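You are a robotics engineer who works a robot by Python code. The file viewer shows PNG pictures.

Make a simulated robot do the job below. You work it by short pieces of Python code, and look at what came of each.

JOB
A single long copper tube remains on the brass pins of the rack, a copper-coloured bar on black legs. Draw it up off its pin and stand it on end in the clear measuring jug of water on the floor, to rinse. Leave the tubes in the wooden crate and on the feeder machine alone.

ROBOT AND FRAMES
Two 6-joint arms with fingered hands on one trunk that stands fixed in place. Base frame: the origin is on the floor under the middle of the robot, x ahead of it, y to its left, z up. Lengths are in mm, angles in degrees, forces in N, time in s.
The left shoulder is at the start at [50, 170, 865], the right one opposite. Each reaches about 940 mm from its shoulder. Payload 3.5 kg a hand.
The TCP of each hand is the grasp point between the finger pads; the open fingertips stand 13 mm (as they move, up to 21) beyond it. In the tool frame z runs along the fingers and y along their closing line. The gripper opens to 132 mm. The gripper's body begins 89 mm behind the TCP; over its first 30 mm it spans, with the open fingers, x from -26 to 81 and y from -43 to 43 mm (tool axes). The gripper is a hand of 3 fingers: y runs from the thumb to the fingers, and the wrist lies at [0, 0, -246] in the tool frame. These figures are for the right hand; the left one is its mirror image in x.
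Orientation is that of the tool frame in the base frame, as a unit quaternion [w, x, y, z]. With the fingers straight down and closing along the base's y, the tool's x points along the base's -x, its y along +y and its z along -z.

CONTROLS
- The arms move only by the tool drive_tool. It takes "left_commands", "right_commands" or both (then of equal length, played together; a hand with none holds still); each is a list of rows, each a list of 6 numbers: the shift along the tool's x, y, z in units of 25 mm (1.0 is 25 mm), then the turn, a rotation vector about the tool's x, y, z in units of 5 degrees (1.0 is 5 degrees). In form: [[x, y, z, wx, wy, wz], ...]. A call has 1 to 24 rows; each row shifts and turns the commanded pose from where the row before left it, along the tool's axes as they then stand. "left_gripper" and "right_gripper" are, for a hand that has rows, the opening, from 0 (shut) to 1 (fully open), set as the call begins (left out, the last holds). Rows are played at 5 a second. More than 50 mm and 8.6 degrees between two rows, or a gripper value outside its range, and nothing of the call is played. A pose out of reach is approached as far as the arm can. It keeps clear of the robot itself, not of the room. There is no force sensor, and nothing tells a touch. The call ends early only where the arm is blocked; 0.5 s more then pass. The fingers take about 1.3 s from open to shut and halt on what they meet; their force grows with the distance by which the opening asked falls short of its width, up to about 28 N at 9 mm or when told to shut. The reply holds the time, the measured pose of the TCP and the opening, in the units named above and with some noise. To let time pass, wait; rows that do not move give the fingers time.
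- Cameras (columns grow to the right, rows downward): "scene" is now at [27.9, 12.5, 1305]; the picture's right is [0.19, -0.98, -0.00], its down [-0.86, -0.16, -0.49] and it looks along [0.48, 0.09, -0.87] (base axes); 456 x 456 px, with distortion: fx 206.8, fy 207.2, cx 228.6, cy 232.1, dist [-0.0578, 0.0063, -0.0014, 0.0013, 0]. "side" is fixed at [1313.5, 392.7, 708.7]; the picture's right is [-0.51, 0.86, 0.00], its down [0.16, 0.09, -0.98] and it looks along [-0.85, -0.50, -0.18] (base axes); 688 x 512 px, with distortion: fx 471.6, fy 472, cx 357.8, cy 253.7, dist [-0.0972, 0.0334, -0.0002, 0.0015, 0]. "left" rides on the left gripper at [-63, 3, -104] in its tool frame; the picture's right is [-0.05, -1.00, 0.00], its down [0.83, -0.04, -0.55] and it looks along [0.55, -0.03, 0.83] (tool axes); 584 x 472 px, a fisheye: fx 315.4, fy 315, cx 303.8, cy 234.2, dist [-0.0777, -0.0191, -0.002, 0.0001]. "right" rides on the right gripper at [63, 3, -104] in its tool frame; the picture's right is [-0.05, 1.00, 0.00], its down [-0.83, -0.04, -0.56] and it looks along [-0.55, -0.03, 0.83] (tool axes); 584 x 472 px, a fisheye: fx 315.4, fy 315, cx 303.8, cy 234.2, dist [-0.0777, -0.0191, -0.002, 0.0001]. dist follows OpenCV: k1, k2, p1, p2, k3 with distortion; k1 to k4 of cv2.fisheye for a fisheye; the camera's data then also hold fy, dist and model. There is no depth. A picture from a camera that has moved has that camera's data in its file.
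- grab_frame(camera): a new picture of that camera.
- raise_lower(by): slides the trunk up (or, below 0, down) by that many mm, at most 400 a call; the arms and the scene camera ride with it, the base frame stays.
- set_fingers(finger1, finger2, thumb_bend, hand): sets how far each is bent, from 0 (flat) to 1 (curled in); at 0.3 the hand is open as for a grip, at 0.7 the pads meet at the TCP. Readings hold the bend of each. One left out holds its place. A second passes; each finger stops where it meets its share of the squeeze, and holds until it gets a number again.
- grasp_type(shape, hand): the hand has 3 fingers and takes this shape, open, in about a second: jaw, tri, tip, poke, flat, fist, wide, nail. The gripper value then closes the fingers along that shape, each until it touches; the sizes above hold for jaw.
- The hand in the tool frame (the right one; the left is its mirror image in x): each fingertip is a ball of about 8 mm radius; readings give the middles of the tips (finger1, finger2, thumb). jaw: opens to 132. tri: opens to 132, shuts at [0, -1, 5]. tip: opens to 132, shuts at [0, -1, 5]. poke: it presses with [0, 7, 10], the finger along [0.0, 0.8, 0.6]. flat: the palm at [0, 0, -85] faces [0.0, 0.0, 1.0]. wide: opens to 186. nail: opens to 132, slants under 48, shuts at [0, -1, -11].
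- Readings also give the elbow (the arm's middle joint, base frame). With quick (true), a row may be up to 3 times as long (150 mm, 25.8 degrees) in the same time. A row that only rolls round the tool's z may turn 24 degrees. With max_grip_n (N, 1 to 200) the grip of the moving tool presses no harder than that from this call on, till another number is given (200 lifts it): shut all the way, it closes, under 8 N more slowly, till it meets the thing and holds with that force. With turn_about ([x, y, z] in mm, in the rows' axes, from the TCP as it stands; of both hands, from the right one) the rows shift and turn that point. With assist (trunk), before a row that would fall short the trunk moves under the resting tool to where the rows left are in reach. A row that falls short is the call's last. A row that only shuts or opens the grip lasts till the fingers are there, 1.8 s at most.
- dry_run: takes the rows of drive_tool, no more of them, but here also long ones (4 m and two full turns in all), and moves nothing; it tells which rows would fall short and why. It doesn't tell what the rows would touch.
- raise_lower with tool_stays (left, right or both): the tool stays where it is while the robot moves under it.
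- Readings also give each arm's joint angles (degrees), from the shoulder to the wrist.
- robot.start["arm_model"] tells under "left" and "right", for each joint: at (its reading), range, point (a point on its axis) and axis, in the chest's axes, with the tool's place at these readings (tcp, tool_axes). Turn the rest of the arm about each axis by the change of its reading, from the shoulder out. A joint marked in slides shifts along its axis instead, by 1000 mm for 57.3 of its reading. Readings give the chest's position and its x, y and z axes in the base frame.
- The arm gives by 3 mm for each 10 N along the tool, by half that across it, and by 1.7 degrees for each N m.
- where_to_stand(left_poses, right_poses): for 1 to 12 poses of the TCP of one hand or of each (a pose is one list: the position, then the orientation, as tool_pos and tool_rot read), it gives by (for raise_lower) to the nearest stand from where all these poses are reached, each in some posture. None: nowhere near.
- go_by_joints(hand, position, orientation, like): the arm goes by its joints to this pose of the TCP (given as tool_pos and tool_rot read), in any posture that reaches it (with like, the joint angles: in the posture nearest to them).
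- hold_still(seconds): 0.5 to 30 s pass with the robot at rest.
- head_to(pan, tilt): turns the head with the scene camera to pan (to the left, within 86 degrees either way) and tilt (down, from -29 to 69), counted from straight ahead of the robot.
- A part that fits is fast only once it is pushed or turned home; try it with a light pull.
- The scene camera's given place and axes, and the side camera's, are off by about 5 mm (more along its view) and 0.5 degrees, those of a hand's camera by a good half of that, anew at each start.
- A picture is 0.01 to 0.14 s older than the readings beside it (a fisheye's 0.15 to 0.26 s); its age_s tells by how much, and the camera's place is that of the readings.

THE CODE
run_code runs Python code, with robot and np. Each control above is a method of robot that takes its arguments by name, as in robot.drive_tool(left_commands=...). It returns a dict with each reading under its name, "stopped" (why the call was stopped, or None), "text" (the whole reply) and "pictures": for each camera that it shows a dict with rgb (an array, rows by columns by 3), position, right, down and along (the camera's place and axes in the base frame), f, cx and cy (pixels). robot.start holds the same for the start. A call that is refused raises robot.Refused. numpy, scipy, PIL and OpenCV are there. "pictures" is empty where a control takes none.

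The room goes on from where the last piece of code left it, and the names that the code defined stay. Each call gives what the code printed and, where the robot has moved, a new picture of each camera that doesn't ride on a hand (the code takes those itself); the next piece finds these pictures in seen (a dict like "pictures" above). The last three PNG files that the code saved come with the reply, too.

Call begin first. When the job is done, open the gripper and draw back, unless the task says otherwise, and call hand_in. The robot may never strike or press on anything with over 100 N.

Request:
begin()

```text
The code runs in /workdir/runs/start0.
t: 0.0
left_tool_pos: [632.4, 222.7, 824.4]
left_tool_rot: [-0.002, 0.0, 1.0, 0.0]
left_grip_width: 131.9
left_shape: jaw
left_bend: [0.3, 0.3, 0.3]
left_fingertips: [[-12.1, 74.4, 4.7], [12.3, 74.3, 5.0], [-0.2, -74.5, 4.5]]
left_joint angles: [5.2, 109.4, 0.0, 11.4, 0.0, -109.4, 84.8]
left_elbow: [538.0, 212.0, 1037.3]
right_tool_pos: [610.2, -276.2, 809.5]
right_tool_rot: [0.0, 0.0, 1.0, 0.001]
right_grip_width: 131.8
right_shape: jaw
right_bend: [0.3, 0.3, 0.3]
right_fingertips: [[11.6, 73.7, 4.7], [-12.0, 73.6, 4.9], [0.1, -75.4, 4.1]]
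right_joint angles: [10.8, 108.7, 0.0, 10.4, 0.0, -108.7, -100.8]
right_elbow: [519.8, -261.6, 1025.1]
trunk travel left (down, up): [-350.0, 360.0]
chest position: [-0.4, -0.0, 863.8]
chest axes: [[1.0, -0.0002, -0.0011], [0.0002, 1.0, 0.0001], [0.0011, -0.0001, 1.0]]
head pan, tilt: [10.8, 60.6]
at 0 s; pictures: scene, side
```

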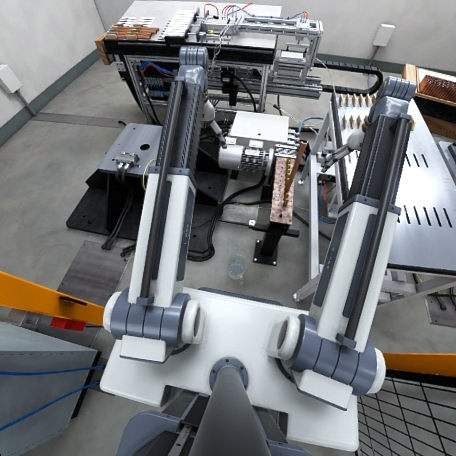

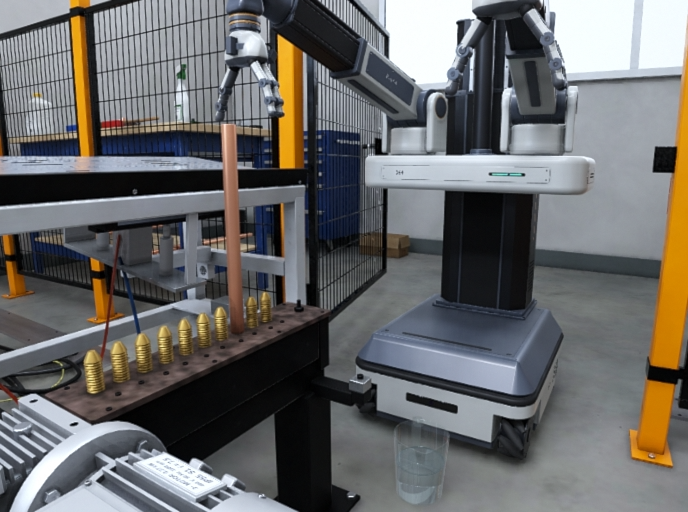

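```python
import numpy as np, cv2, pickle
from PIL import Image
print(robot.start.keys())
print(robot.start['arm_model'])
P0=robot.start['pictures']
for k,v in P0.items(): print(k,{a:b for a,b in v.items() if a!='rgb'})
def save(p,name,s=1,box=None):
    im=Image.fromarray(p['rgb'])
    if box: im=im.crop(box)
    im=im.resize((int(im.width*s),int(im.height*s)),Image.LANCZOS); im.save(name)
rl=robot.grab_frame(camera='left'); rr=robot.grab_frame(camera='right')
L0=rl['pictures']['left']; R0=rr['pictures']['right']
print({a:b for a,b in R0.items() if a!='rgb'})
save(L0,'l.png',1.5);save(R0,'r.png',1.5); save(P0['scene'],'s.png',4,(180,90,400,330))
```

```text
dict_keys(['stopped', 'text', 't', 'left_tool_pos', 'left_tool_rot', 'left_grip_width', 'left_shape', 'left_bend', 'left_fingertips', 'left_joint angles', 'left_elbow', 'right_tool_pos', 'right_tool_rot', 'right_grip_width', 'right_shape', 'right_bend', 'right_fingertips', 'right_joint angles', 'right_elbow', 'trunk travel left (down, up)', 'chest position', 'chest axes', 'head pan, tilt', 'pictures', 'arm_model'])
{'left': {'at': [5.17, 109.42, 0.0, 11.41, 0.0, -109.42, 84.82], 'range': [[-107.0, 107.0], [38.0, 138.0], [0.0, 0.0], [0.0, 16.0], [-164.0, 164.0], [-115.0, 115.0], [-172.0, 172.0]], 'point': [[49.2, 170.0, -129.2], [49.1, 170.1, 0.8], [330.7, 195.6, 100.9], [536.5, 214.2, 173.9], [536.5, 214.2, 173.9], [630.4, 222.7, 207.3], [630.4, 222.7, 142.3]], 'axis': [[-0.0011, 0.0001, 1.0], [0.0901, -0.9959, 0.0002], [0.0, 0.0, 0.0], [0.9389, 0.085, 0.3336], [-0.9389, -0.085, -0.3336], [0.0902, -0.9959, 0.0001], [-0.0011, 0.0, 1.0]], 'slides': [False, False, False, True, False, False, False], 'tcp': [630.6, 222.7, -39.0], 'tool_axes': [[-1.0, 0.0002, -0.0011], [0.0002, 1.0, 0.0], [0.0011, 0.0, -1.0]]}, 'right': {'at':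 [10.82, 108.73, 0.0, 10.38, 0.0, -108.74, -100.8], 'range': [[-107.0, 107.0], [38.0, 138.0], [0.0, 0.0], [0.0, 16.0], [-164.0, 164.0], [-115.0, 115.0], [-172.0, 172.0]], 'point': [[49.2, -170.0, -129.2], [49.1, -169.9, 0.8], [328.0, -223.3, 97.5], [515.1, -259.0, 162.3], [515.1, -259.0, 162.3], [608.1, -276.8, 194.5], [608.2, -276.8, 129.5]], 'axis': [[0.0011, -0.0001, -1.0], [-0.1877, -0.9822, -0.0001], [0.0, 0.0, 0.0], [0.9298, -0.1778, 0.3222], [0.9298, -0.1778, 0.3222], [-0.1877, -0.9822, -0.0001], [0.0011, -0.0001, -1.0]], 'slides': [False, False, False, True, False, False, False], 'tcp': [608.4, -276.9, -51.8], 'tool_axes': [[-1.0, 0.0003, -0.0011], [0.0003, 1.0, -0.0001], [0.0011, -0.0001, -1.0]]}}
scene {'position': array([  27.9,   12.5, 1305. ]), 'right': array([ 1.865e-01, -9.825e-01, -3.000e-04]), 'down': array([-0.8564, -0.1624, -0.4902]), 'along': array([ 0.4815,  0.0916, -0.8716]), 'f': 206.8, 'cx': 228.6, 'cy': 232.1, 'fy': 207.2, 'dist': array([-0.0578,  0.0063, -0.0014,  0.0013,  0.    ]), 'model': 'radial', 'age_s': 0.076}
right {'position': array([ 547.7, -273.1,  914.6]), 'right': array([ 5.040e-02,  9.987e-01, -1.000e-04]), 'down': array([ 0.8317, -0.0418,  0.5537]), 'along': array([ 0.553 , -0.028 , -0.8327]), 'f': 315.4, 'cx': 303.8, 'cy': 234.2, 'fy': 315.0, 'dist': array([-0.0777, -0.0191, -0.002 ,  0.0001]), 'model': 'fisheye', 'age_s': 0.18}
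left {'position': array([694. , 225.3, 927.6]), 'right': array([ 0.0509, -0.9987,  0.0016]), 'down': array([-0.831 , -0.0415,  0.5547]), 'along': array([-0.5539, -0.0296, -0.832 ]), 'f': 315.4, 'cx': 303.8, 'cy': 234.2, 'fy': 315.0, 'dist': array([-0.0777, -0.0191, -0.002 ,  0.0001]), 'model': 'fisheye', 'age_s': 0.232}
side {'position': array([1313.5,  392.7,  708.7]), 'right': array([-0.507,  0.862,  0.   ]), 'down': array([ 0.159 ,  0.0935, -0.9828]), 'along': array([-0.8472, -0.4983, -0.1844]), 'f': 471.6, 'cx': 357.8, 'cy': 253.7, 'fy': 472.0, 'dist': array([-0.0972,  0.0334, -0.0002,  0.0015,  0.    ]), 'model': 'radial', 'age_s': 0.095}
{'position': array([ 547.7, -273.1,  914.6]), 'right': array([ 5.040e-02,  9.987e-01, -1.000e-04]), 'down': array([ 0.8317, -0.0418,  0.5537]), 'along': array([ 0.553 , -0.028 , -0.8327]), 'f': 315.4, 'cx': 303.8, 'cy': 234.2, 'fy': 315.0, 'dist': array([-0.0777, -0.0191, -0.002 ,  0.0001]), 'model': 'fisheye', 'age_s': 0.18}
at 0 s; pictures: l.png, r.png, s.png
```

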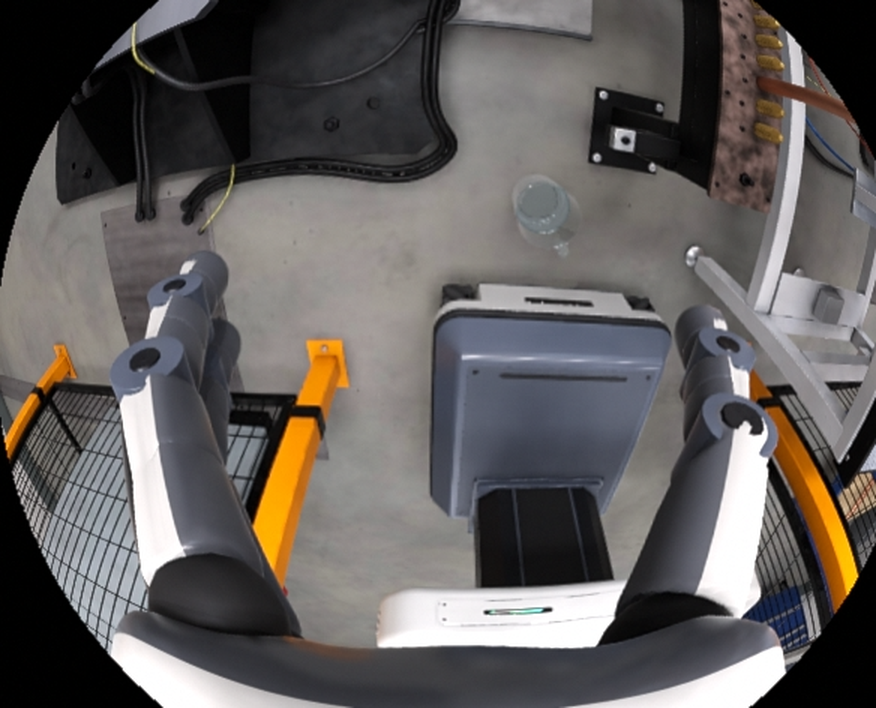

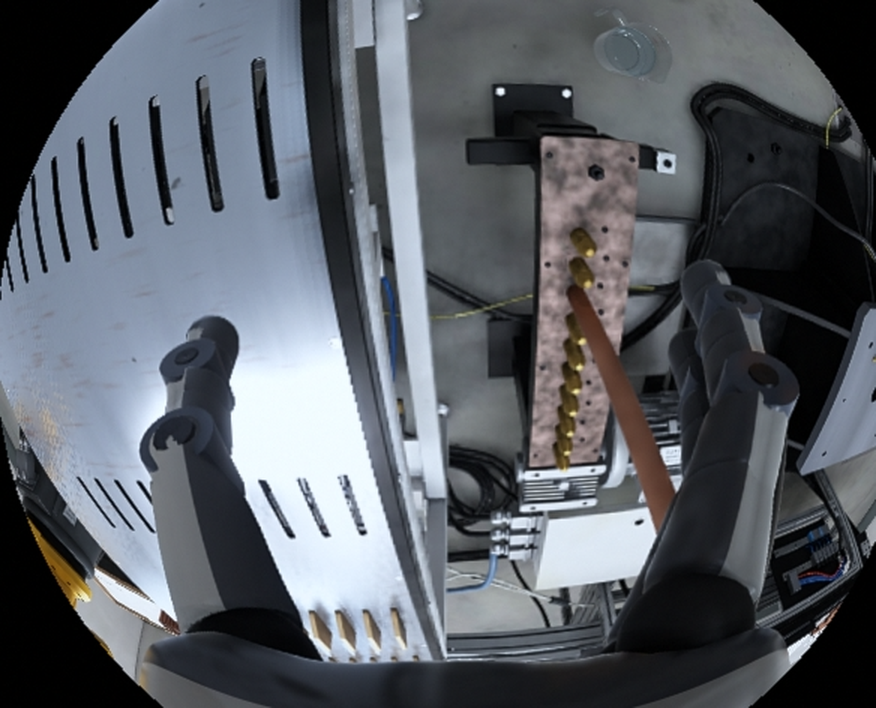

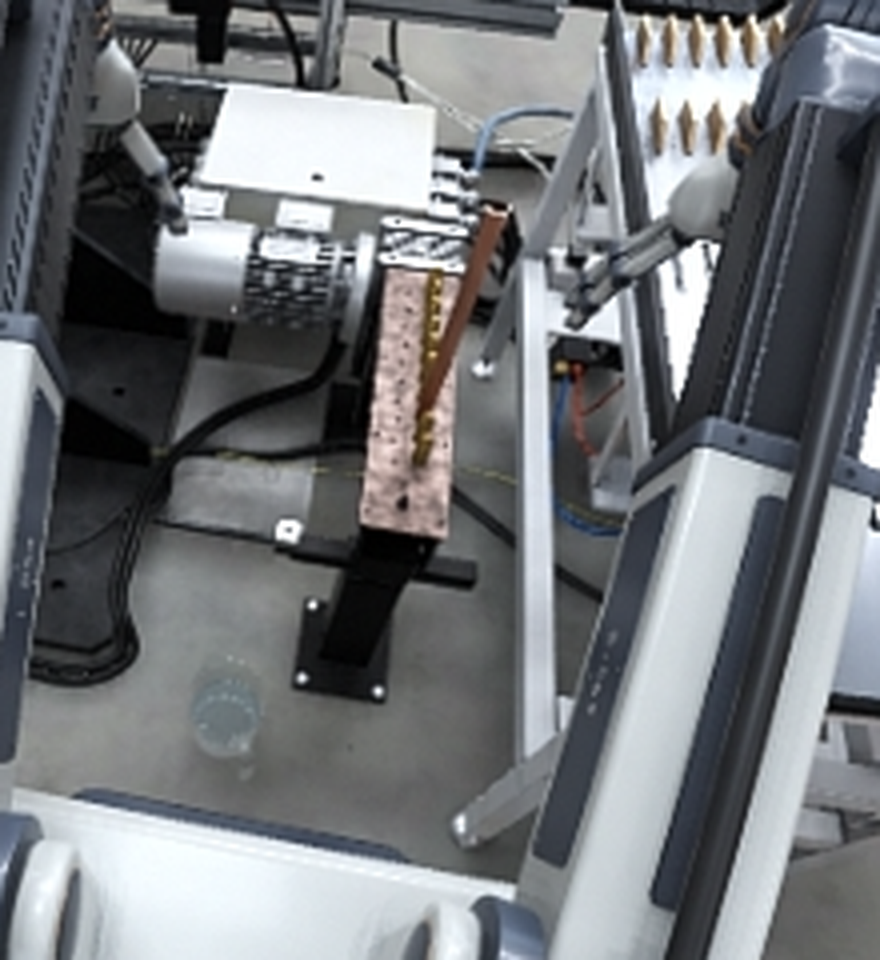

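```python
from scipy.spatial.transform import Rotation as Rot
def K(p): return np.array([[p['f'],0,p['cx']],[0,p['fy'],p['cy']],[0,0,1.]])
def Rm(p):
    M=np.array([p['right'],p['down'],p['along']],float).T
    U,_,V=np.linalg.svd(M); return U@V
def ray(p,u,v):
    pt=np.array([[[u,v]]],float)
    if p['model']=='fisheye': n=cv2.fisheye.undistortPoints(pt,K(p),np.array(p['dist'],float))[0,0]
    else: n=cv2.undistortPointsIter(pt,K(p),np.array(p['dist'],float),None,None,(3,100,1e-9))[0,0]
    d=Rm(p)@np.array([n[0],n[1],1]); return np.array(p['position'],float),d/np.linalg.norm(d)
def proj(p,X):
    X=np.atleast_2d(np.array(X,float)); c=(X-p['position'])@Rm(p)
    if p['model']=='fisheye':
        r=np.hypot(c[:,0],c[:,1]); th=np.arctan2(r,c[:,2]); k=p['dist']
        td=th*(1+k[0]*th**2+k[1]*th**4+k[2]*th**6+k[3]*th**8)
        return np.stack([p['f']*td*c[:,0]/r+p['cx'],p['fy']*td*c[:,1]/r+p['cy']],1)
    return cv2.projectPoints(c.reshape(-1,1,3),np.zeros(3),np.zeros(3),K(p),np.array(p['dist'],float))[0].reshape(-1,2)
def tri(*obs):
    A=np.zeros((3,3));b=np.zeros(3);rs=[ray(*o) for o in obs]
    for o,d in rs:
        M=np.eye(3)-np.outer(d,d);A+=M;b+=M@o
    X=np.linalg.solve(A,b)
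    return X.round(1),[round(float(np.linalg.norm(np.cross(X-o,d))),1) for o,d in rs]
def atz(p,u,v,z):
    o,d=ray(p,u,v); return (o+d*(z-o[2])/d[2]).round(1)
S0=P0['scene'];D0=P0['side']
print('top',tri((D0,228.5,124),(S0,303.3,142.3)))
print('base',tri((D0,237.5,331),(S0,286.5,191),(R0,577/1.5,295/1.5),(L0,762/1.5,87/1.5)))
print('jug bottom',tri((D0,420,490),(S0,236.5,267.5),(R0,622/1.5,48/1.5),(L0,540/1.5,198/1.5)))
save(D0,'d.png',5,(370,390,480,512)); save(L0,'l.png',8,(320,95,410,185)); save(D0,'d2.png',3,(70,90,350,410))
```

```text
top (array([ 782.2, -148.1,  771.7]), [0.6, 0.6])
base (array([ 787.6, -147.9,  449.8]), [6.5, 15.2, 0.6, 10.3])
jug bottom (array([470.3,  50. ,  24.4]), [11.7, 15.2, 14.9, 6.3])
at 0 s; pictures: d.png, l.png, d2.png
```

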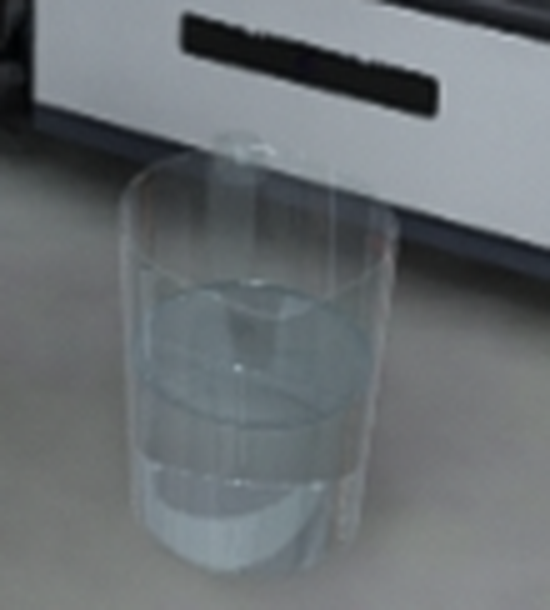

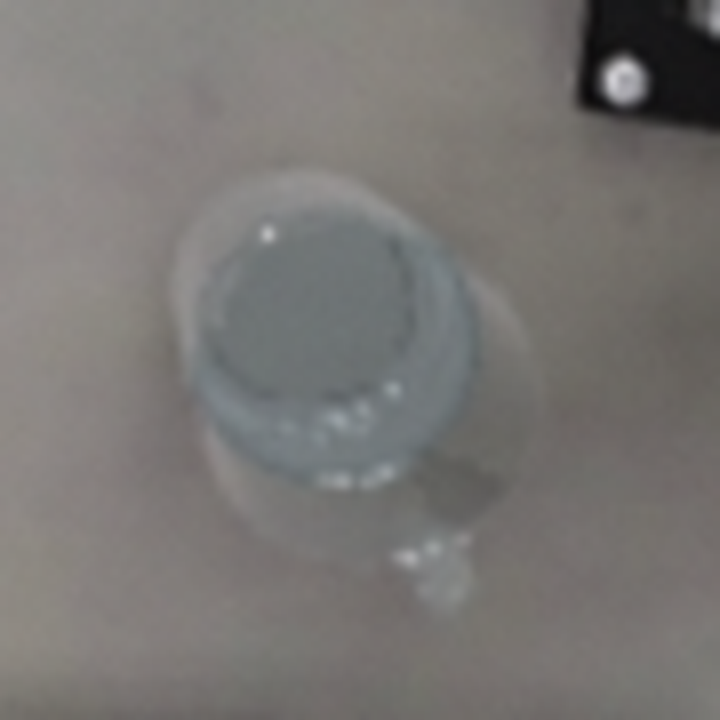

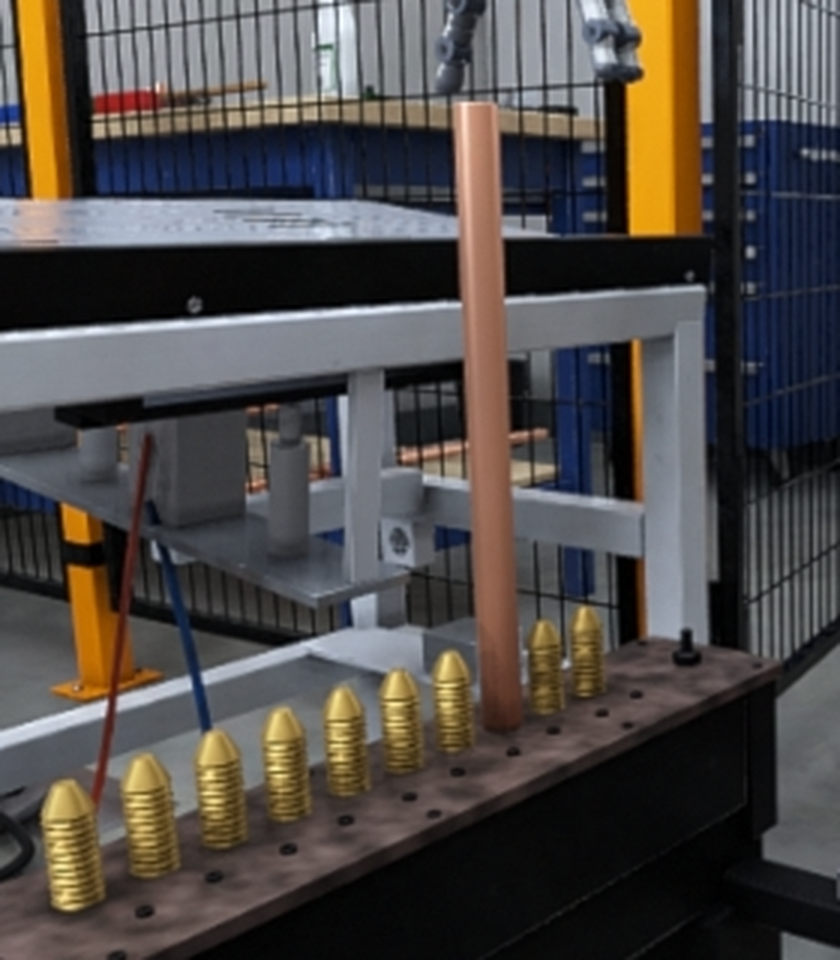

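```python
def q2R(q): return Rot.from_quat([q[1],q[2],q[3],q[0]]).as_matrix()
def R2q(R):
    q=Rot.from_matrix(R).as_quat(); return [float(q[3]),float(q[0]),float(q[1]),float(q[2])]
def handR(az,tilt,flip=False):
    # tool z leans from straight down by tilt toward azimuth az; tool x is up/forward (camera above) unless flip
    a=np.radians(az);t=np.radians(tilt)
    h=np.array([np.cos(a),np.sin(a),0]);z=h*np.sin(t)+np.array([0,0,-np.cos(t)])
    x=h*np.cos(t)+np.array([0,0,np.sin(t)])
    if flip:x=-x
    return np.array([x,np.cross(z,x),z]).T
for tilt in (0,12,20,30,45,60,75,90):
  for fl in (False,True):
    a=robot.where_to_stand(right_poses=[[783,-148,z]+R2q(handR(2,tilt,fl)) for z in (735,830)])
    out=[a['text'][:60].replace('\n',' ')]
    for az in (28,60):
        b=robot.where_to_stand(right_poses=[[470,50,z]+R2q(handR(az,tilt,fl)) for z in (290,520)])
        out.append(b['text'][:60].replace('\n',' '))
    print(tilt,fl,out)
r=robot.drive_tool(right_commands=[[0,0,0,0,0,0]]*6,right_gripper=22/132)
print(r['text'])
d=robot.grab_frame(camera='side')['pictures']['side']; save(d,'d.png',6,(190,0,320,140))
R1=robot.grab_frame(camera='right')['pictures']['right']; save(R1,'r.png',1.5)
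```

```text
0 False ['by: None', 'by: -100.0', 'by: -100.0']
0 True ['by: None', 'by: -100.0', 'by: -100.0']
12 False ['by: None', 'by: 0.0', 'by: 0.0']
12 True ['by: None', 'by: 0.0', 'by: 0.0']
20 False ['by: 100.0', 'by: 100.0', 'by: 100.0']
20 True ['by: 100.0', 'by: 100.0', 'by: 100.0']
30 False ['by: 100.0', 'by: None', 'by: 100.0']
30 True ['by: 100.0', 'by: None', 'by: 100.0']
45 False ['by: 100.0', 'by: None', 'by: None']
45 True ['by: 100.0', 'by: None', 'by: None']
60 False ['by: 0.0', 'by: None', 'by: None']
60 True ['by: 0.0', 'by: None', 'by: None']
75 False ['by: 0.0', 'by: None', 'by: None']
75 True ['by: 0.0', 'by: None', 'by: None']
90 False ['by: 0.0', 'by: None', 'by: None']
90 True ['by: 0.0', 'by: None', 'by: None']
t: 3.7
left_tool_pos: [632.3, 222.5, 824.0]
left_tool_rot: [-0.002, 0.0, 1.0, 0.0]
left_grip_width: 131.9
left_shape: jaw
left_bend: [0.3, 0.3, 0.3]
left_fingertips: [[-12.1, 74.4, 4.7], [12.3, 74.3, 5.0], [-0.2, -74.5, 4.5]]
left_joint angles: [5.1, 109.4, 0.0, 11.4, 0.0, -109.4, 84.8]
left_elbow: [537.8, 214.0, 1037.7]
right_tool_pos: [610.4, -276.4, 811.6]
right_tool_rot: [0.0, 0.0, 1.0, 0.001]
right_grip_width: 22.8
right_shape: jaw
right_bend: [0.64, 0.64, 0.63]
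right_fingertips: [[12.4, 18.6, 4.8], [-12.0, 19.1, 5.6], [0.2, -19.5, 4.6]]
right_joint angles: [10.8, 108.8, 0.0, 10.4, 0.0, -108.9, -100.7]
right_elbow: [516.3, -256.2, 1026.9]
right joints allow a turn about the tool's z of: [270.0, -70.0]
trunk travel left (down, up): [-350.0, 360.0]
chest position: [-0.4, 0.1, 863.8]
chest axes: [[1.0, 0.0, -0.001], [0.0, 1.0, 0.0], [0.001, 0.0, 1.0]]
head pan, tilt: [10.8, 60.6]
at 4 s; pictures: scene, side, d.png, r.png
```

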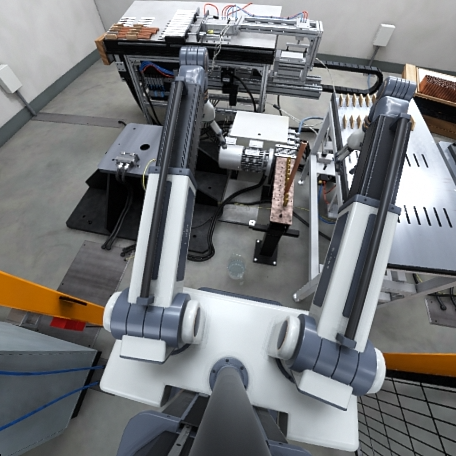

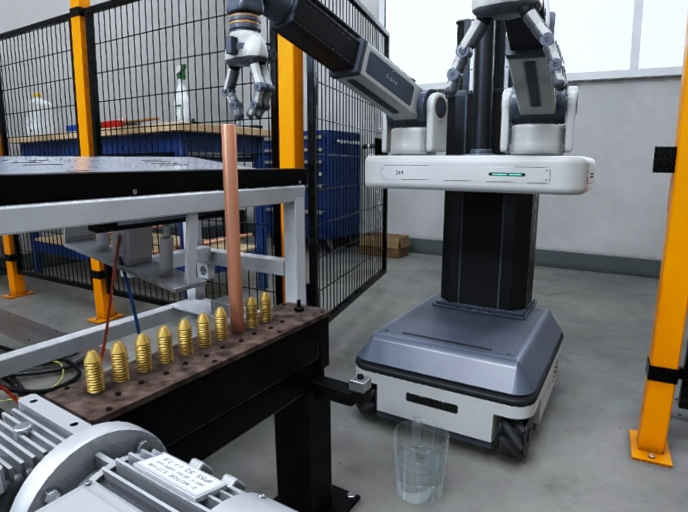

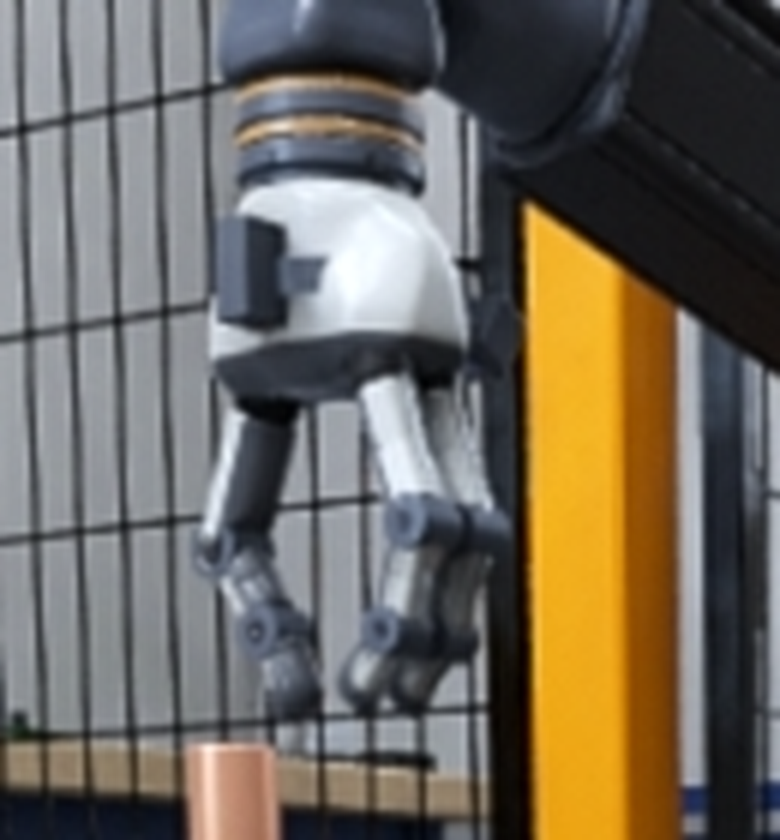

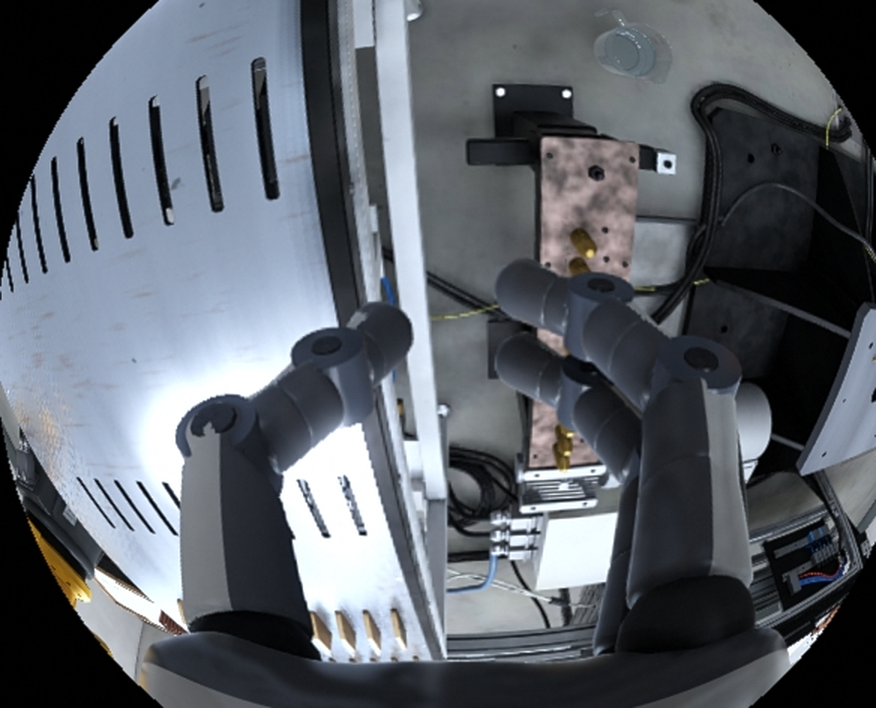

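```python
last=r
def pose(h,rd=None):
    rd=rd or last
    return np.array(rd[h+'_tool_pos'],float),q2R(rd[h+'_tool_rot'])
def rows_to(p0,R0_,p1,R1_,step=20,astep=4,n=None):
    rv=Rot.from_matrix(R0_.T@R1_).as_rotvec(); ang=np.degrees(np.linalg.norm(rv))
    p1=np.array(p1,float)
    n=n or max(1,int(np.ceil(max(np.linalg.norm(p1-p0)/step,ang/astep))))
    rows=[];R=R0_.copy()
    for i in range(n):
        d=R.T@((p1-p0)/n)
        rows.append([float(v) for v in list(d/25)+list(np.degrees(rv/n)/5)])
        R=R@Rot.from_rotvec(rv/n).as_matrix()
    return rows
def st(h='right'):
    p,R=pose(h); print(h,'t',last['t'],'pos',p,'z',R[:,2].round(3),'y',R[:,1].round(3),'w',last[h+'_grip_width'],'J',last[h+'_joint angles'],'chest',last['chest position'][2],'stopped',last['stopped'])
def move(h,p1,R1_=None,step=20,astep=4,dry=False,**kw):
    global last
    p0,Rc=pose(h)
    if R1_ is None:R1_=Rc
    rows=rows_to(p0,Rc,p1,R1_,step,astep)
    if dry:
        print(robot.dry_run(**{h+'_commands':rows})['text']);return
    for i in range(0,len(rows),24):
        last=robot.drive_tool(**{h+'_commands':rows[i:i+24]},**kw)
        if last['stopped']: print(last['text']);break
    st(h)
def grab(c): return robot.grab_frame(camera=c)['pictures'][c]
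last=robot.raise_lower(by=110); st(); st('left')
for t in (10,12,14,16):
    p0,Rc=pose('right'); Rg=handR(2,t,True)
    rows=rows_to(p0,Rc,[783,-148,850],Rg,50,8)+rows_to(np.array([783,-148,850.]),Rg,[783,-148,735],Rg,40)
    print(t,robot.dry_run(right_commands=rows)['text'])
```

```text
right t 5.6 pos [ 610.2 -276.7  921.3] z [ 0.     0.002 -1.   ] y [0.    1.    0.002] w 22.8 J [10.8, 109.0, 0.0, 10.4, 0.0, -109.1, -100.8] chest 973.0 stopped None
left t 5.6 pos [632.7 222.6 933.4] z [-0.004  0.    -1.   ] y [0. 1. 0.] w 131.9 J [5.2, 109.5, 0.0, 11.4, 0.0, -109.6, 84.8] chest 973.0 stopped None
10 every row is in reach
right fingertips at the last pose, as now bent (base frame): [[770.0, -130.0, 728.0], [794.0, -129.0, 732.0], [783.0, -169.0, 731.0]]
12 every row is in reach
right fingertips at the last pose, as now bent (base frame): [[771.0, -130.0, 728.0], [794.0, -129.0, 733.0], [784.0, -169.0, 731.0]]
14 every row is in reach
right fingertips at the last pose, as now bent (base frame): [[771.0, -130.0, 727.0], [794.0, -129.0, 733.0], [784.0, -169.0, 731.0]]
16 every row is in reach
right fingertips at the last pose, as now bent (base frame): [[771.0, -130.0, 727.0], [794.0, -129.0, 734.0], [784.0, -169.0, 732.0]]
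at 6 s; pictures: scene, side
```

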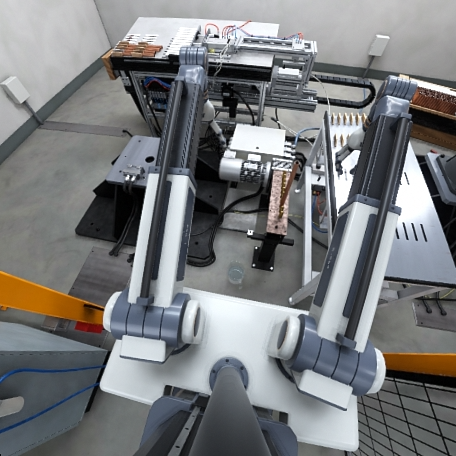

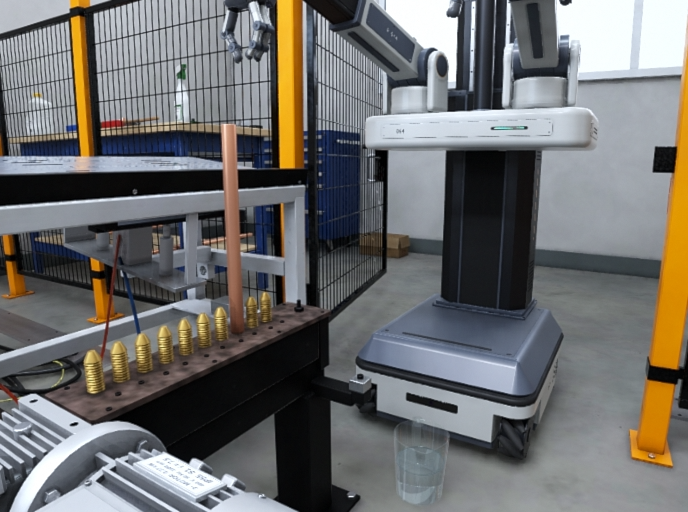

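```python
print('post',atz(D0,650,452,0),'table foot',atz(S0,295.5,296.5,0))
move('left',[615,290,933])
Rj=handR(20,0,True)
move('right',[480,0,860],Rj,dry=True)
move('right',[480,0,860],Rj,step=25,right_gripper=0.7)
Ra=grab('right'); save(Ra,'r.png',1.5)
La=grab('left'); save(La,'l.png',1.5)
```

```text
post [ 43.6 509.2   0. ] table foot [ 375.1 -344.6    0. ]
left t 7.6 pos [613.3 291.2 933.6] z [-0.004  0.    -1.   ] y [0. 1. 0.] w 131.9 J [12.0, 109.8, 0.0, 11.0, 0.0, -109.9, 77.9] chest 973.1 stopped None
every row is in reach
right fingertips at the last pose, as now bent (base frame): [[461.0, 13.0, 855.0], [484.0, 22.0, 855.0], [486.0, -19.0, 856.0]]
right t 10.8 pos [478.1  -1.3 861.8] z [-0.001 -0.004 -1.   ] y [-0.343  0.939 -0.004] w 91.1 J [-21.7, 106.3, 0.0, 3.4, -0.2, -106.5, -88.3] chest 973.1 stopped None
at 11 s; pictures: scene, side, r.png, l.png
```

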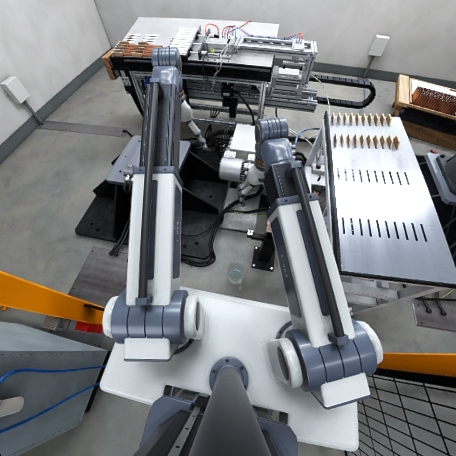

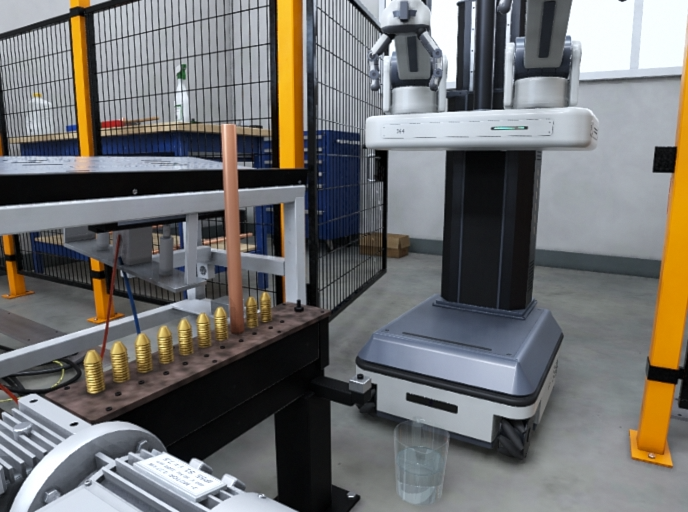

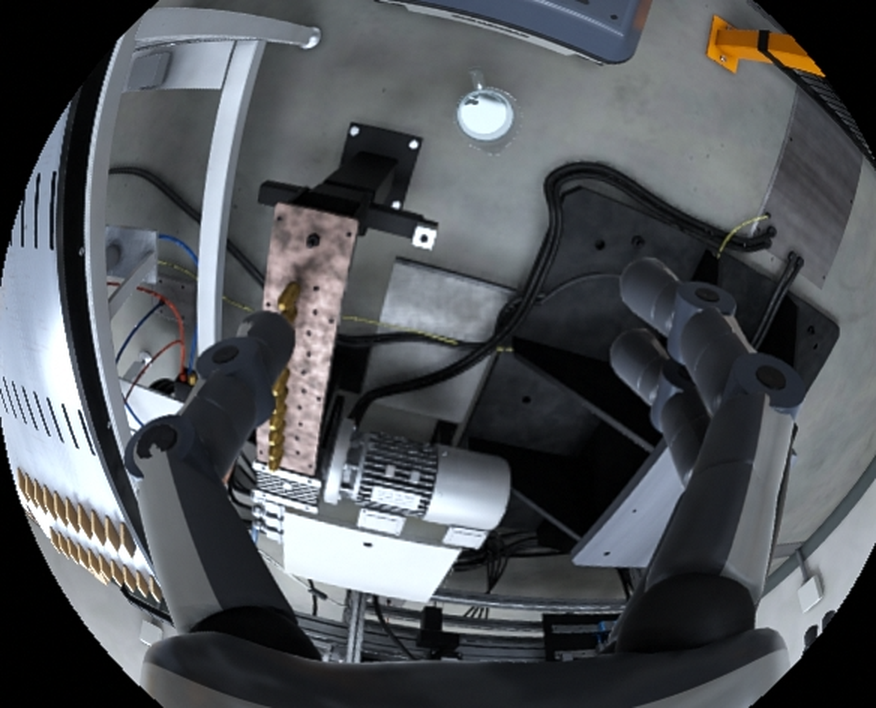

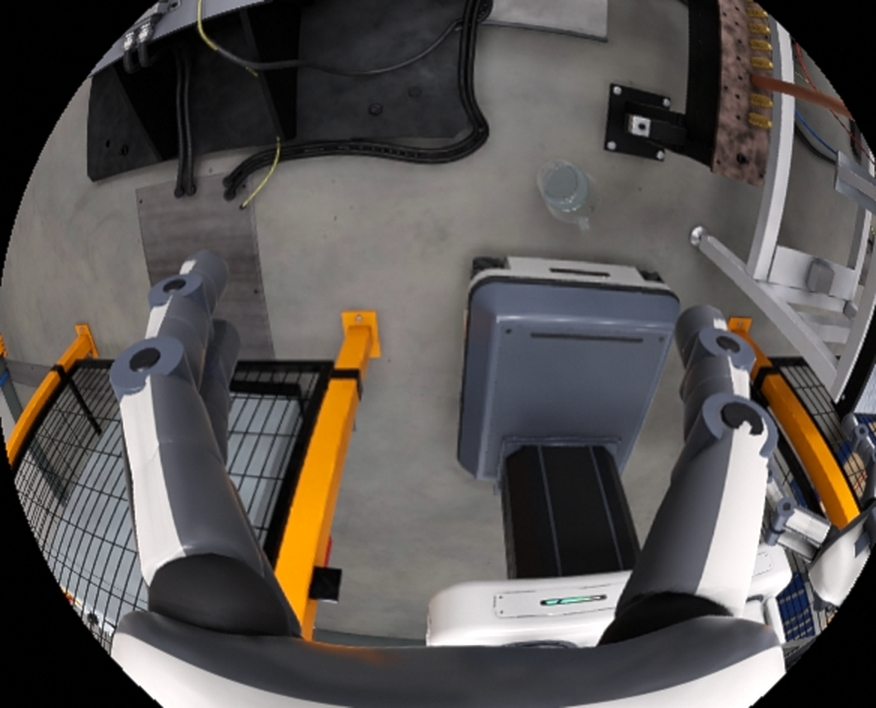

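```python
print('plate corner',tri((Ra,573/1.5,563/1.5),(R0,800/1.5,471/1.5)))
Sa=grab('scene')
print('table corner',tri((Sa,341,275),(D0,306,169)))
print('rack end',tri((Ra,276/1.5,205/1.5),(R0,541/1.5,137/1.5)),tri((Ra,357/1.5,220/1.5),(R0,638/1.5,143/1.5)))
print('bracket',tri((Ra,424/1.5,236/1.5),(R0,666/1.5,163/1.5),(D0,360,380)))
print('water centre',tri((Ra,485/1.5,113/1.5),(L0,320+340/8,95+347/8),(D0,370+253/5,390+353/5)))
p0,Rc=pose('right')
print(robot.dry_run(right_commands=rows_to(p0,Rc,[470,50,300],Rc,25))['text'])
```

```text
plate corner (array([1334.4,  575.4,  361.8]), [4.6, 4.6])
table corner (array([ 323.8, -343.7,  699.8]), [0.3, 0.3])
rack end (array([ 610.6, -189.1,  438.2]), [2.1, 2.1]) (array([608.8, -82.8, 438.2]), [0.1, 0.1])
bracket (array([645. ,   2.7, 335.5]), [0.4, 1.5, 1.1])
water centre (array([461.3,  48.6,  79.5]), [0.5, 1.9, 1.3])
every row is in reach
right fingertips at the last pose, as now bent (base frame): [[442.0, 99.0, 294.0], [465.0, 107.0, 294.0], [491.0, 0.0, 295.0]]
at 11 s; pictures: scene, side
```

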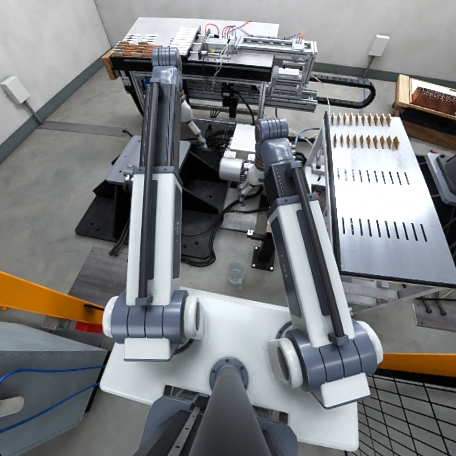

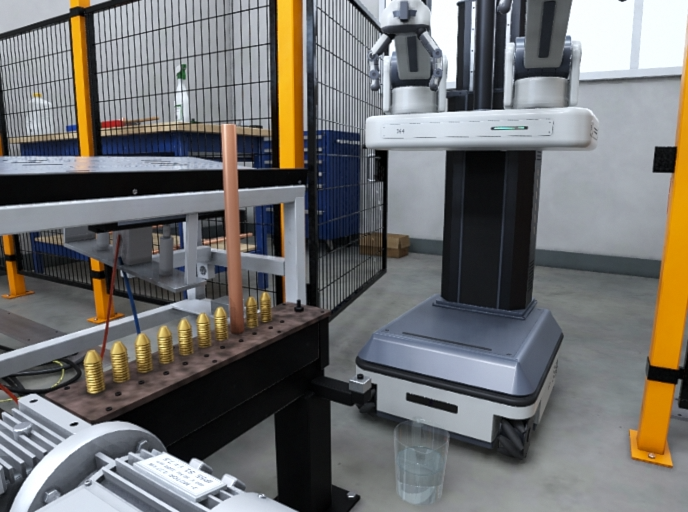

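```python
last=robot.raise_lower(by=-150); st()
Rj=handR(28,0,True)
move('right',[462,48,480],Rj,step=25)
last=robot.hold_still(seconds=0.5)
Rb=grab('right')
move('right',[462,48,330],Rj,step=25)
last=robot.hold_still(seconds=0.5); st()
Rc_=grab('right'); Lb=grab('left')
save(Rb,'r.png',2); save(Rc_,'r2.png',2); save(Lb,'l.png',1.5)
```

```text
right t 13.2 pos [ 4.777e+02 -3.000e-01  7.123e+02] z [-0.004 -0.003 -1.   ] y [-0.341  0.94  -0.001] w 91.1 J [-21.7, 106.1, 0.0, 3.4, -0.2, -106.3, -88.3] chest 825.9 stopped None
right t 15.6 pos [463.6  47.4 478. ] z [ 0.006  0.001 -1.   ] y [-0.471  0.882 -0.001] w 91.1 J [-27.8, 77.7, 0.0, 3.2, -0.1, -77.3, -90.3] chest 825.8 stopped None
right t 18.3 pos [463.   47.6 330.5] z [ 0.002 -0.001 -1.   ] y [-0.471  0.882 -0.002] w 91.1 J [-27.9, 62.0, 0.0, 6.1, -0.1, -61.9, -90.1] chest 825.8 stopped None
right t 18.8 pos [463.   47.6 330.7] z [ 0.002 -0.001 -1.   ] y [-0.471  0.882 -0.002] w 91.1 J [-27.9, 62.0, 0.0, 6.1, -0.1, -61.9, -90.1] chest 825.8 stopped None
at 19 s; pictures: scene, side, r.png, r2.png, l.png
```

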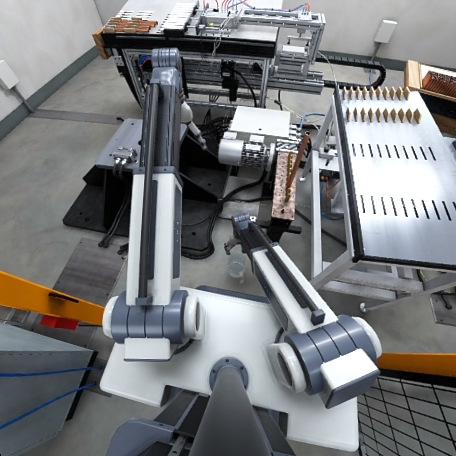

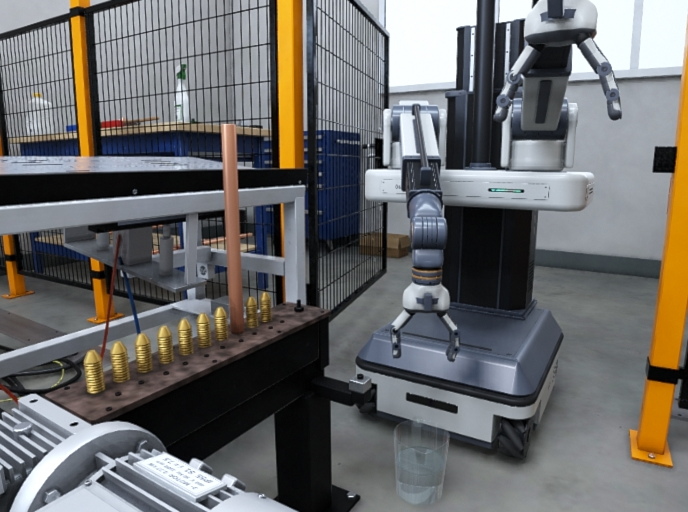

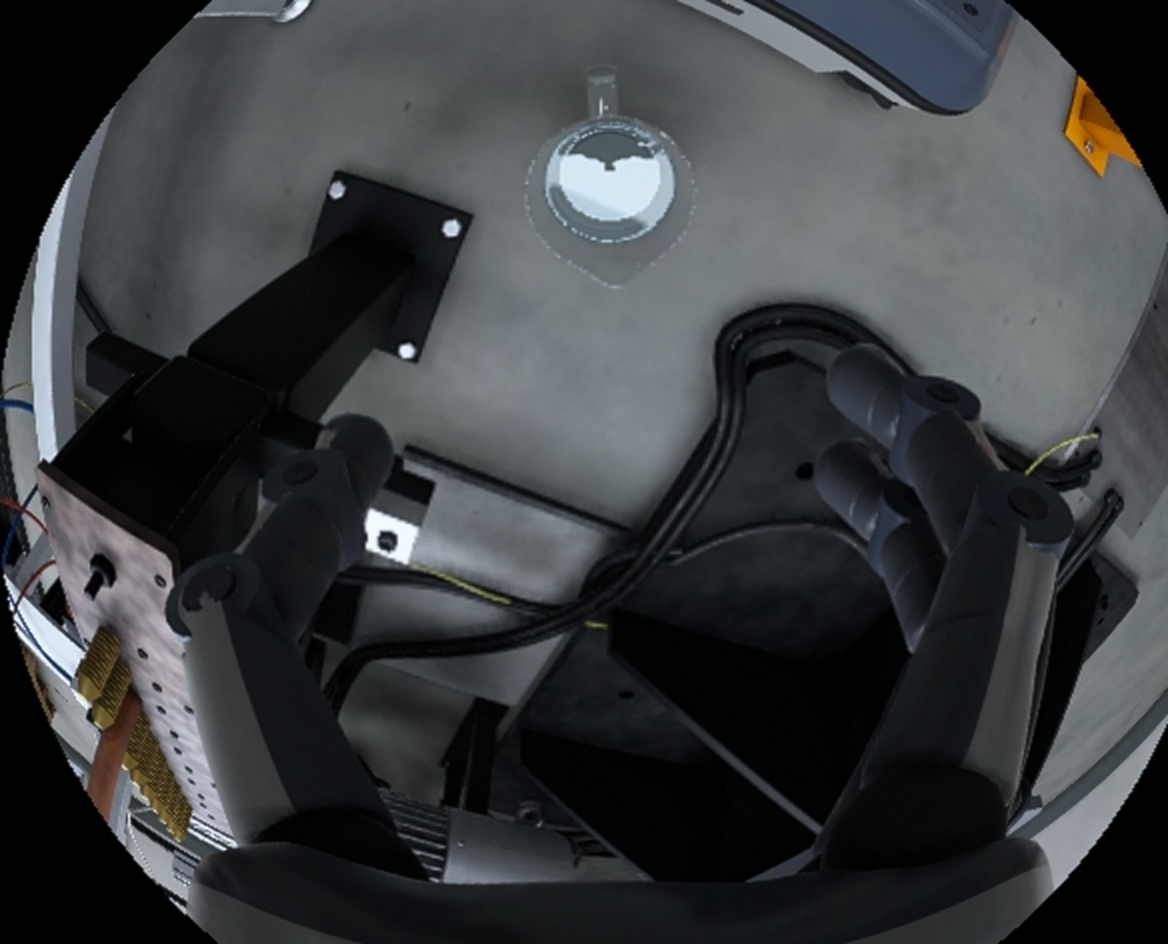

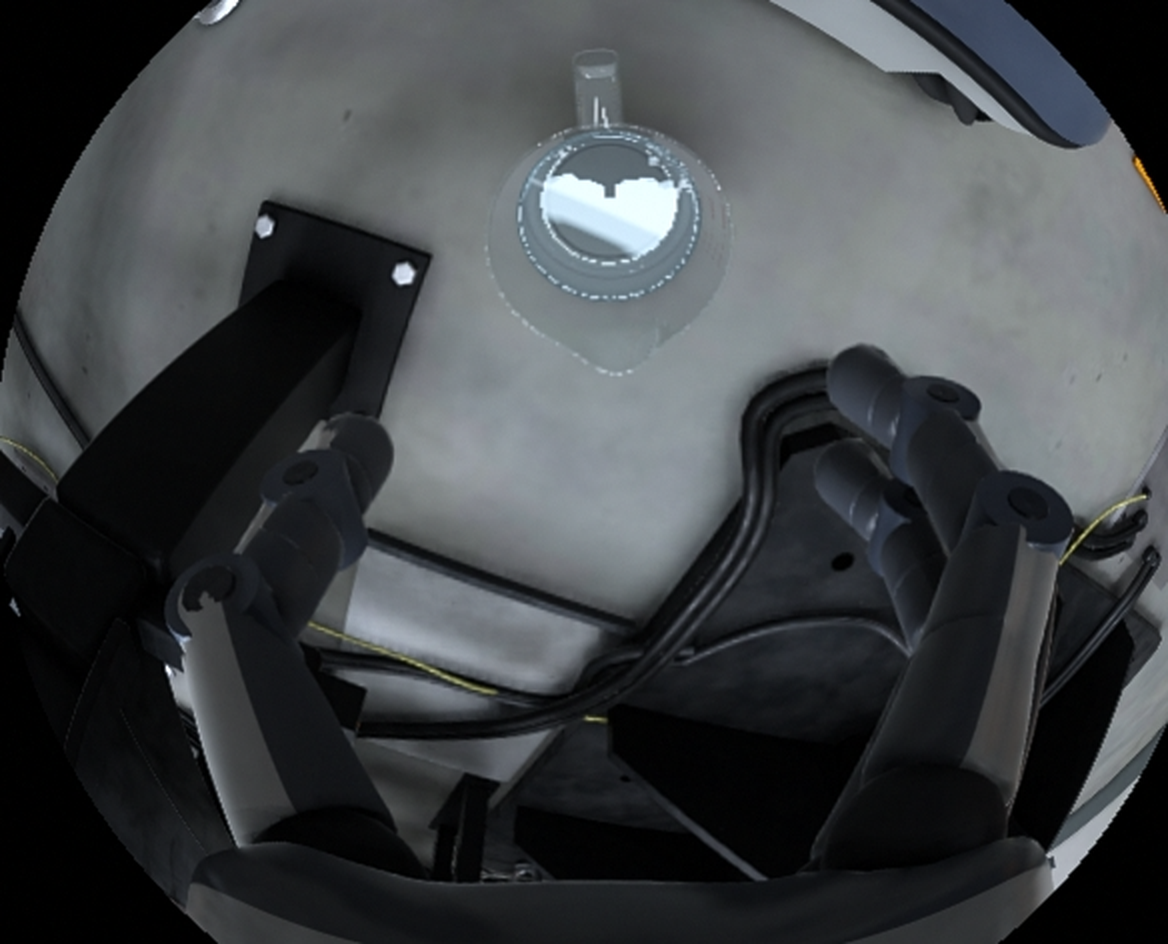

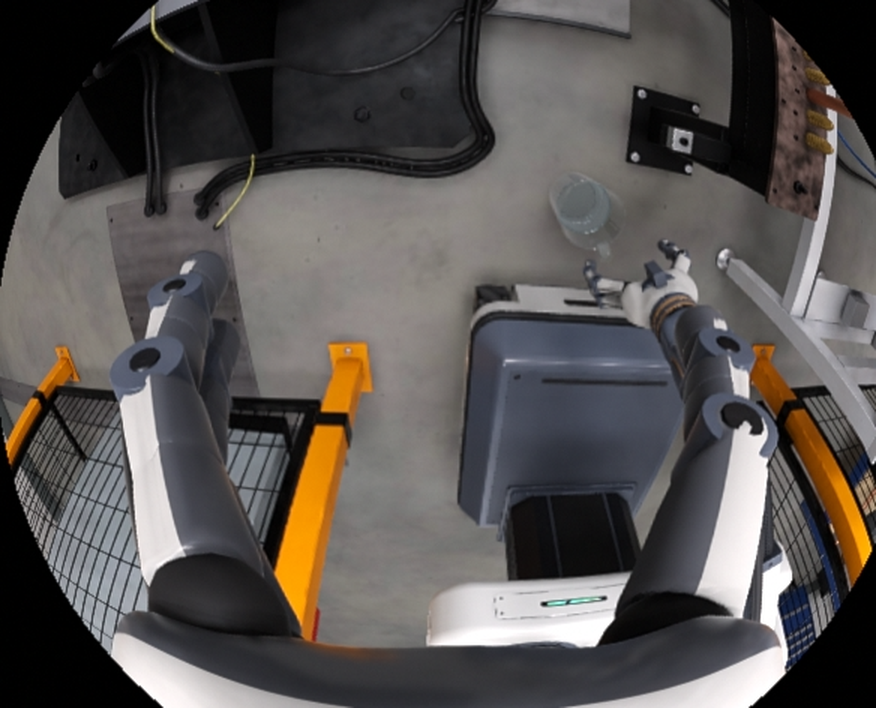

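```python
from scipy.optimize import least_squares
def fitcirc(obs,x0):
    def res(x):
        out=[]
        for p,pts in obs:
            for u,v in pts:
                o,d=ray(p,u,v);X=o+d*(x[2]-o[2])/d[2]; out.append(np.hypot(X[0]-x[0],X[1]-x[1])-x[3])
        return out
    s=least_squares(res,x0); return s.x.round(1),np.round(s.fun,1)
h=lambda L,s=2:[((u+.5)/s-.5,(v+.5)/s-.5) for u,v in L]
dd=lambda L:[(370+(u+.5)/5-.5,390+(v+.5)/5-.5) for u,v in L]
print('rim',fitcirc([(Rc_,h([(486,250),(732,232),(600,124),(510,311),(700,300),(680,143),(530,150)])),(Rb,h([(526,195),(696,192),(606,115),(545,242),(675,238)])),(D0,dd([(119,215),(400,228),(180,160)]))],[462,48,150,55]))
print('water',fitcirc([(Rc_,h([(519,215),(698,210),(612,298),(606,130)])),(Rb,h([(545,182),(675,180),(612,241),(608,119)])),(D0,dd([(138,350),(372,360),(255,282),(255,427)]))],[462,48,80,50]))
print('bottom',[atz(Rc_,u/2,v/2,5) for u,v in [(542,205),(678,203),(610,264),(608,142)]])
print('spout',tri((Rc_,614/2,374/2),(Rb,616/2,287/2),(D0,370+262/5,390+316/5)))
move('right',[470,20,720],Rj,step=25)
last=robot.raise_lower(by=160); st()
```

```text
rim (array([464.6,  48.9, 146.1,  58.1]), array([-0.5,  0.9, -1.6,  1.8, -3.5, -0. , -1.6,  0.7,  1.1,  0.9,  0.5,
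       -2.3, -0. ,  3.6, -0.1]))
water (array([463.6,  49.2,  82.7,  51.5]), array([-0.8, -1. ,  0.9, -1.4,  0.9, -1.3, -0.3,  2.2, -2.1,  0.4,  1.1,
        1.4]))
bottom [array([489.9,  11.4,   5. ]), array([448.9,  95. ,   5. ]), array([510.5,  72.6,   5. ]), array([429.5,  33. ,   5. ])]
spout (array([527.7,  81.9, 147.1]), [0.8, 1.1, 1.8])
right t 22.4 pos [471.7  19.9 718.8] z [-0.006 -0.001 -1.   ] y [-0.471  0.882  0.001] w 91.1 J [-24.3, 106.9, 0.0, 3.6, 0.1, -107.1, -93.8] chest 825.8 stopped None
right t 25.1 pos [471.   19.8 878.2] z [-0.008 -0.002 -1.   ] y [-0.468  0.884  0.002] w 91.1 J [-24.3, 106.9, 0.0, 3.6, 0.1, -107.2, -93.7] chest 984.2 stopped None
at 25 s; pictures: scene, side
```

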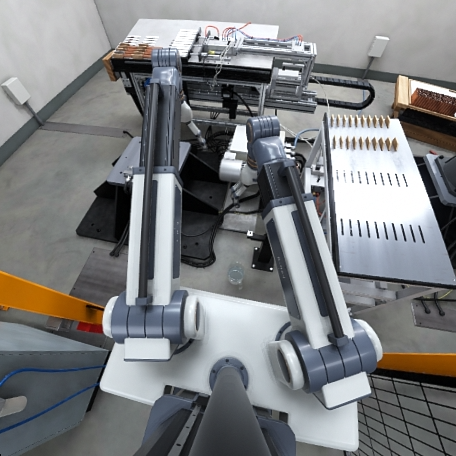

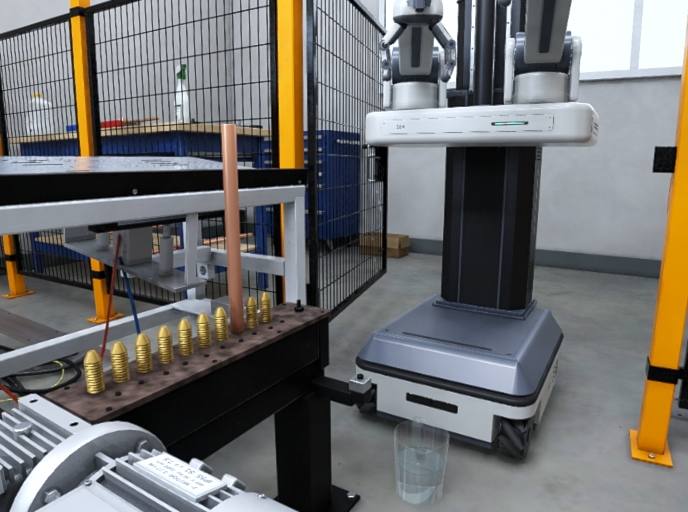

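```python
Rg=handR(2,11,True)
move('right',[720,-110,870],Rg,step=25)
last=robot.hold_still(seconds=0.5)
Rd=grab('right')
move('right',[782,-148,820],Rg,step=15)
last=robot.hold_still(seconds=0.5); st()
Re=grab('right')
save(Rd,'r.png',2); save(Re,'r2.png',2)
```

```text
right t 28.5 pos [ 718.7 -110.1  870.5] z [ 0.193  0.011 -0.981] y [-0.035  0.999  0.005] w 91.1 J [-5.3, 101.7, 0.0, 12.3, -0.3, -90.4, -86.8] chest 984.2 stopped None
right t 30.7 pos [ 780.5 -147.5  821.1] z [ 0.193  0.004 -0.981] y [-0.038  0.999 -0.004] w 91.1 J [-1.8, 96.7, 0.0, 15.4, -0.1, -85.5, -90.3] chest 984.2 stopped None
right t 31.2 pos [ 780.3 -147.6  821.6] z [ 0.195  0.004 -0.981] y [-0.038  0.999 -0.004] w 91.1 J [-1.8, 96.7, 0.0, 15.3, -0.1, -85.5, -90.3] chest 984.2 stopped None
at 31 s; pictures: scene, side, r.png, r2.png
```

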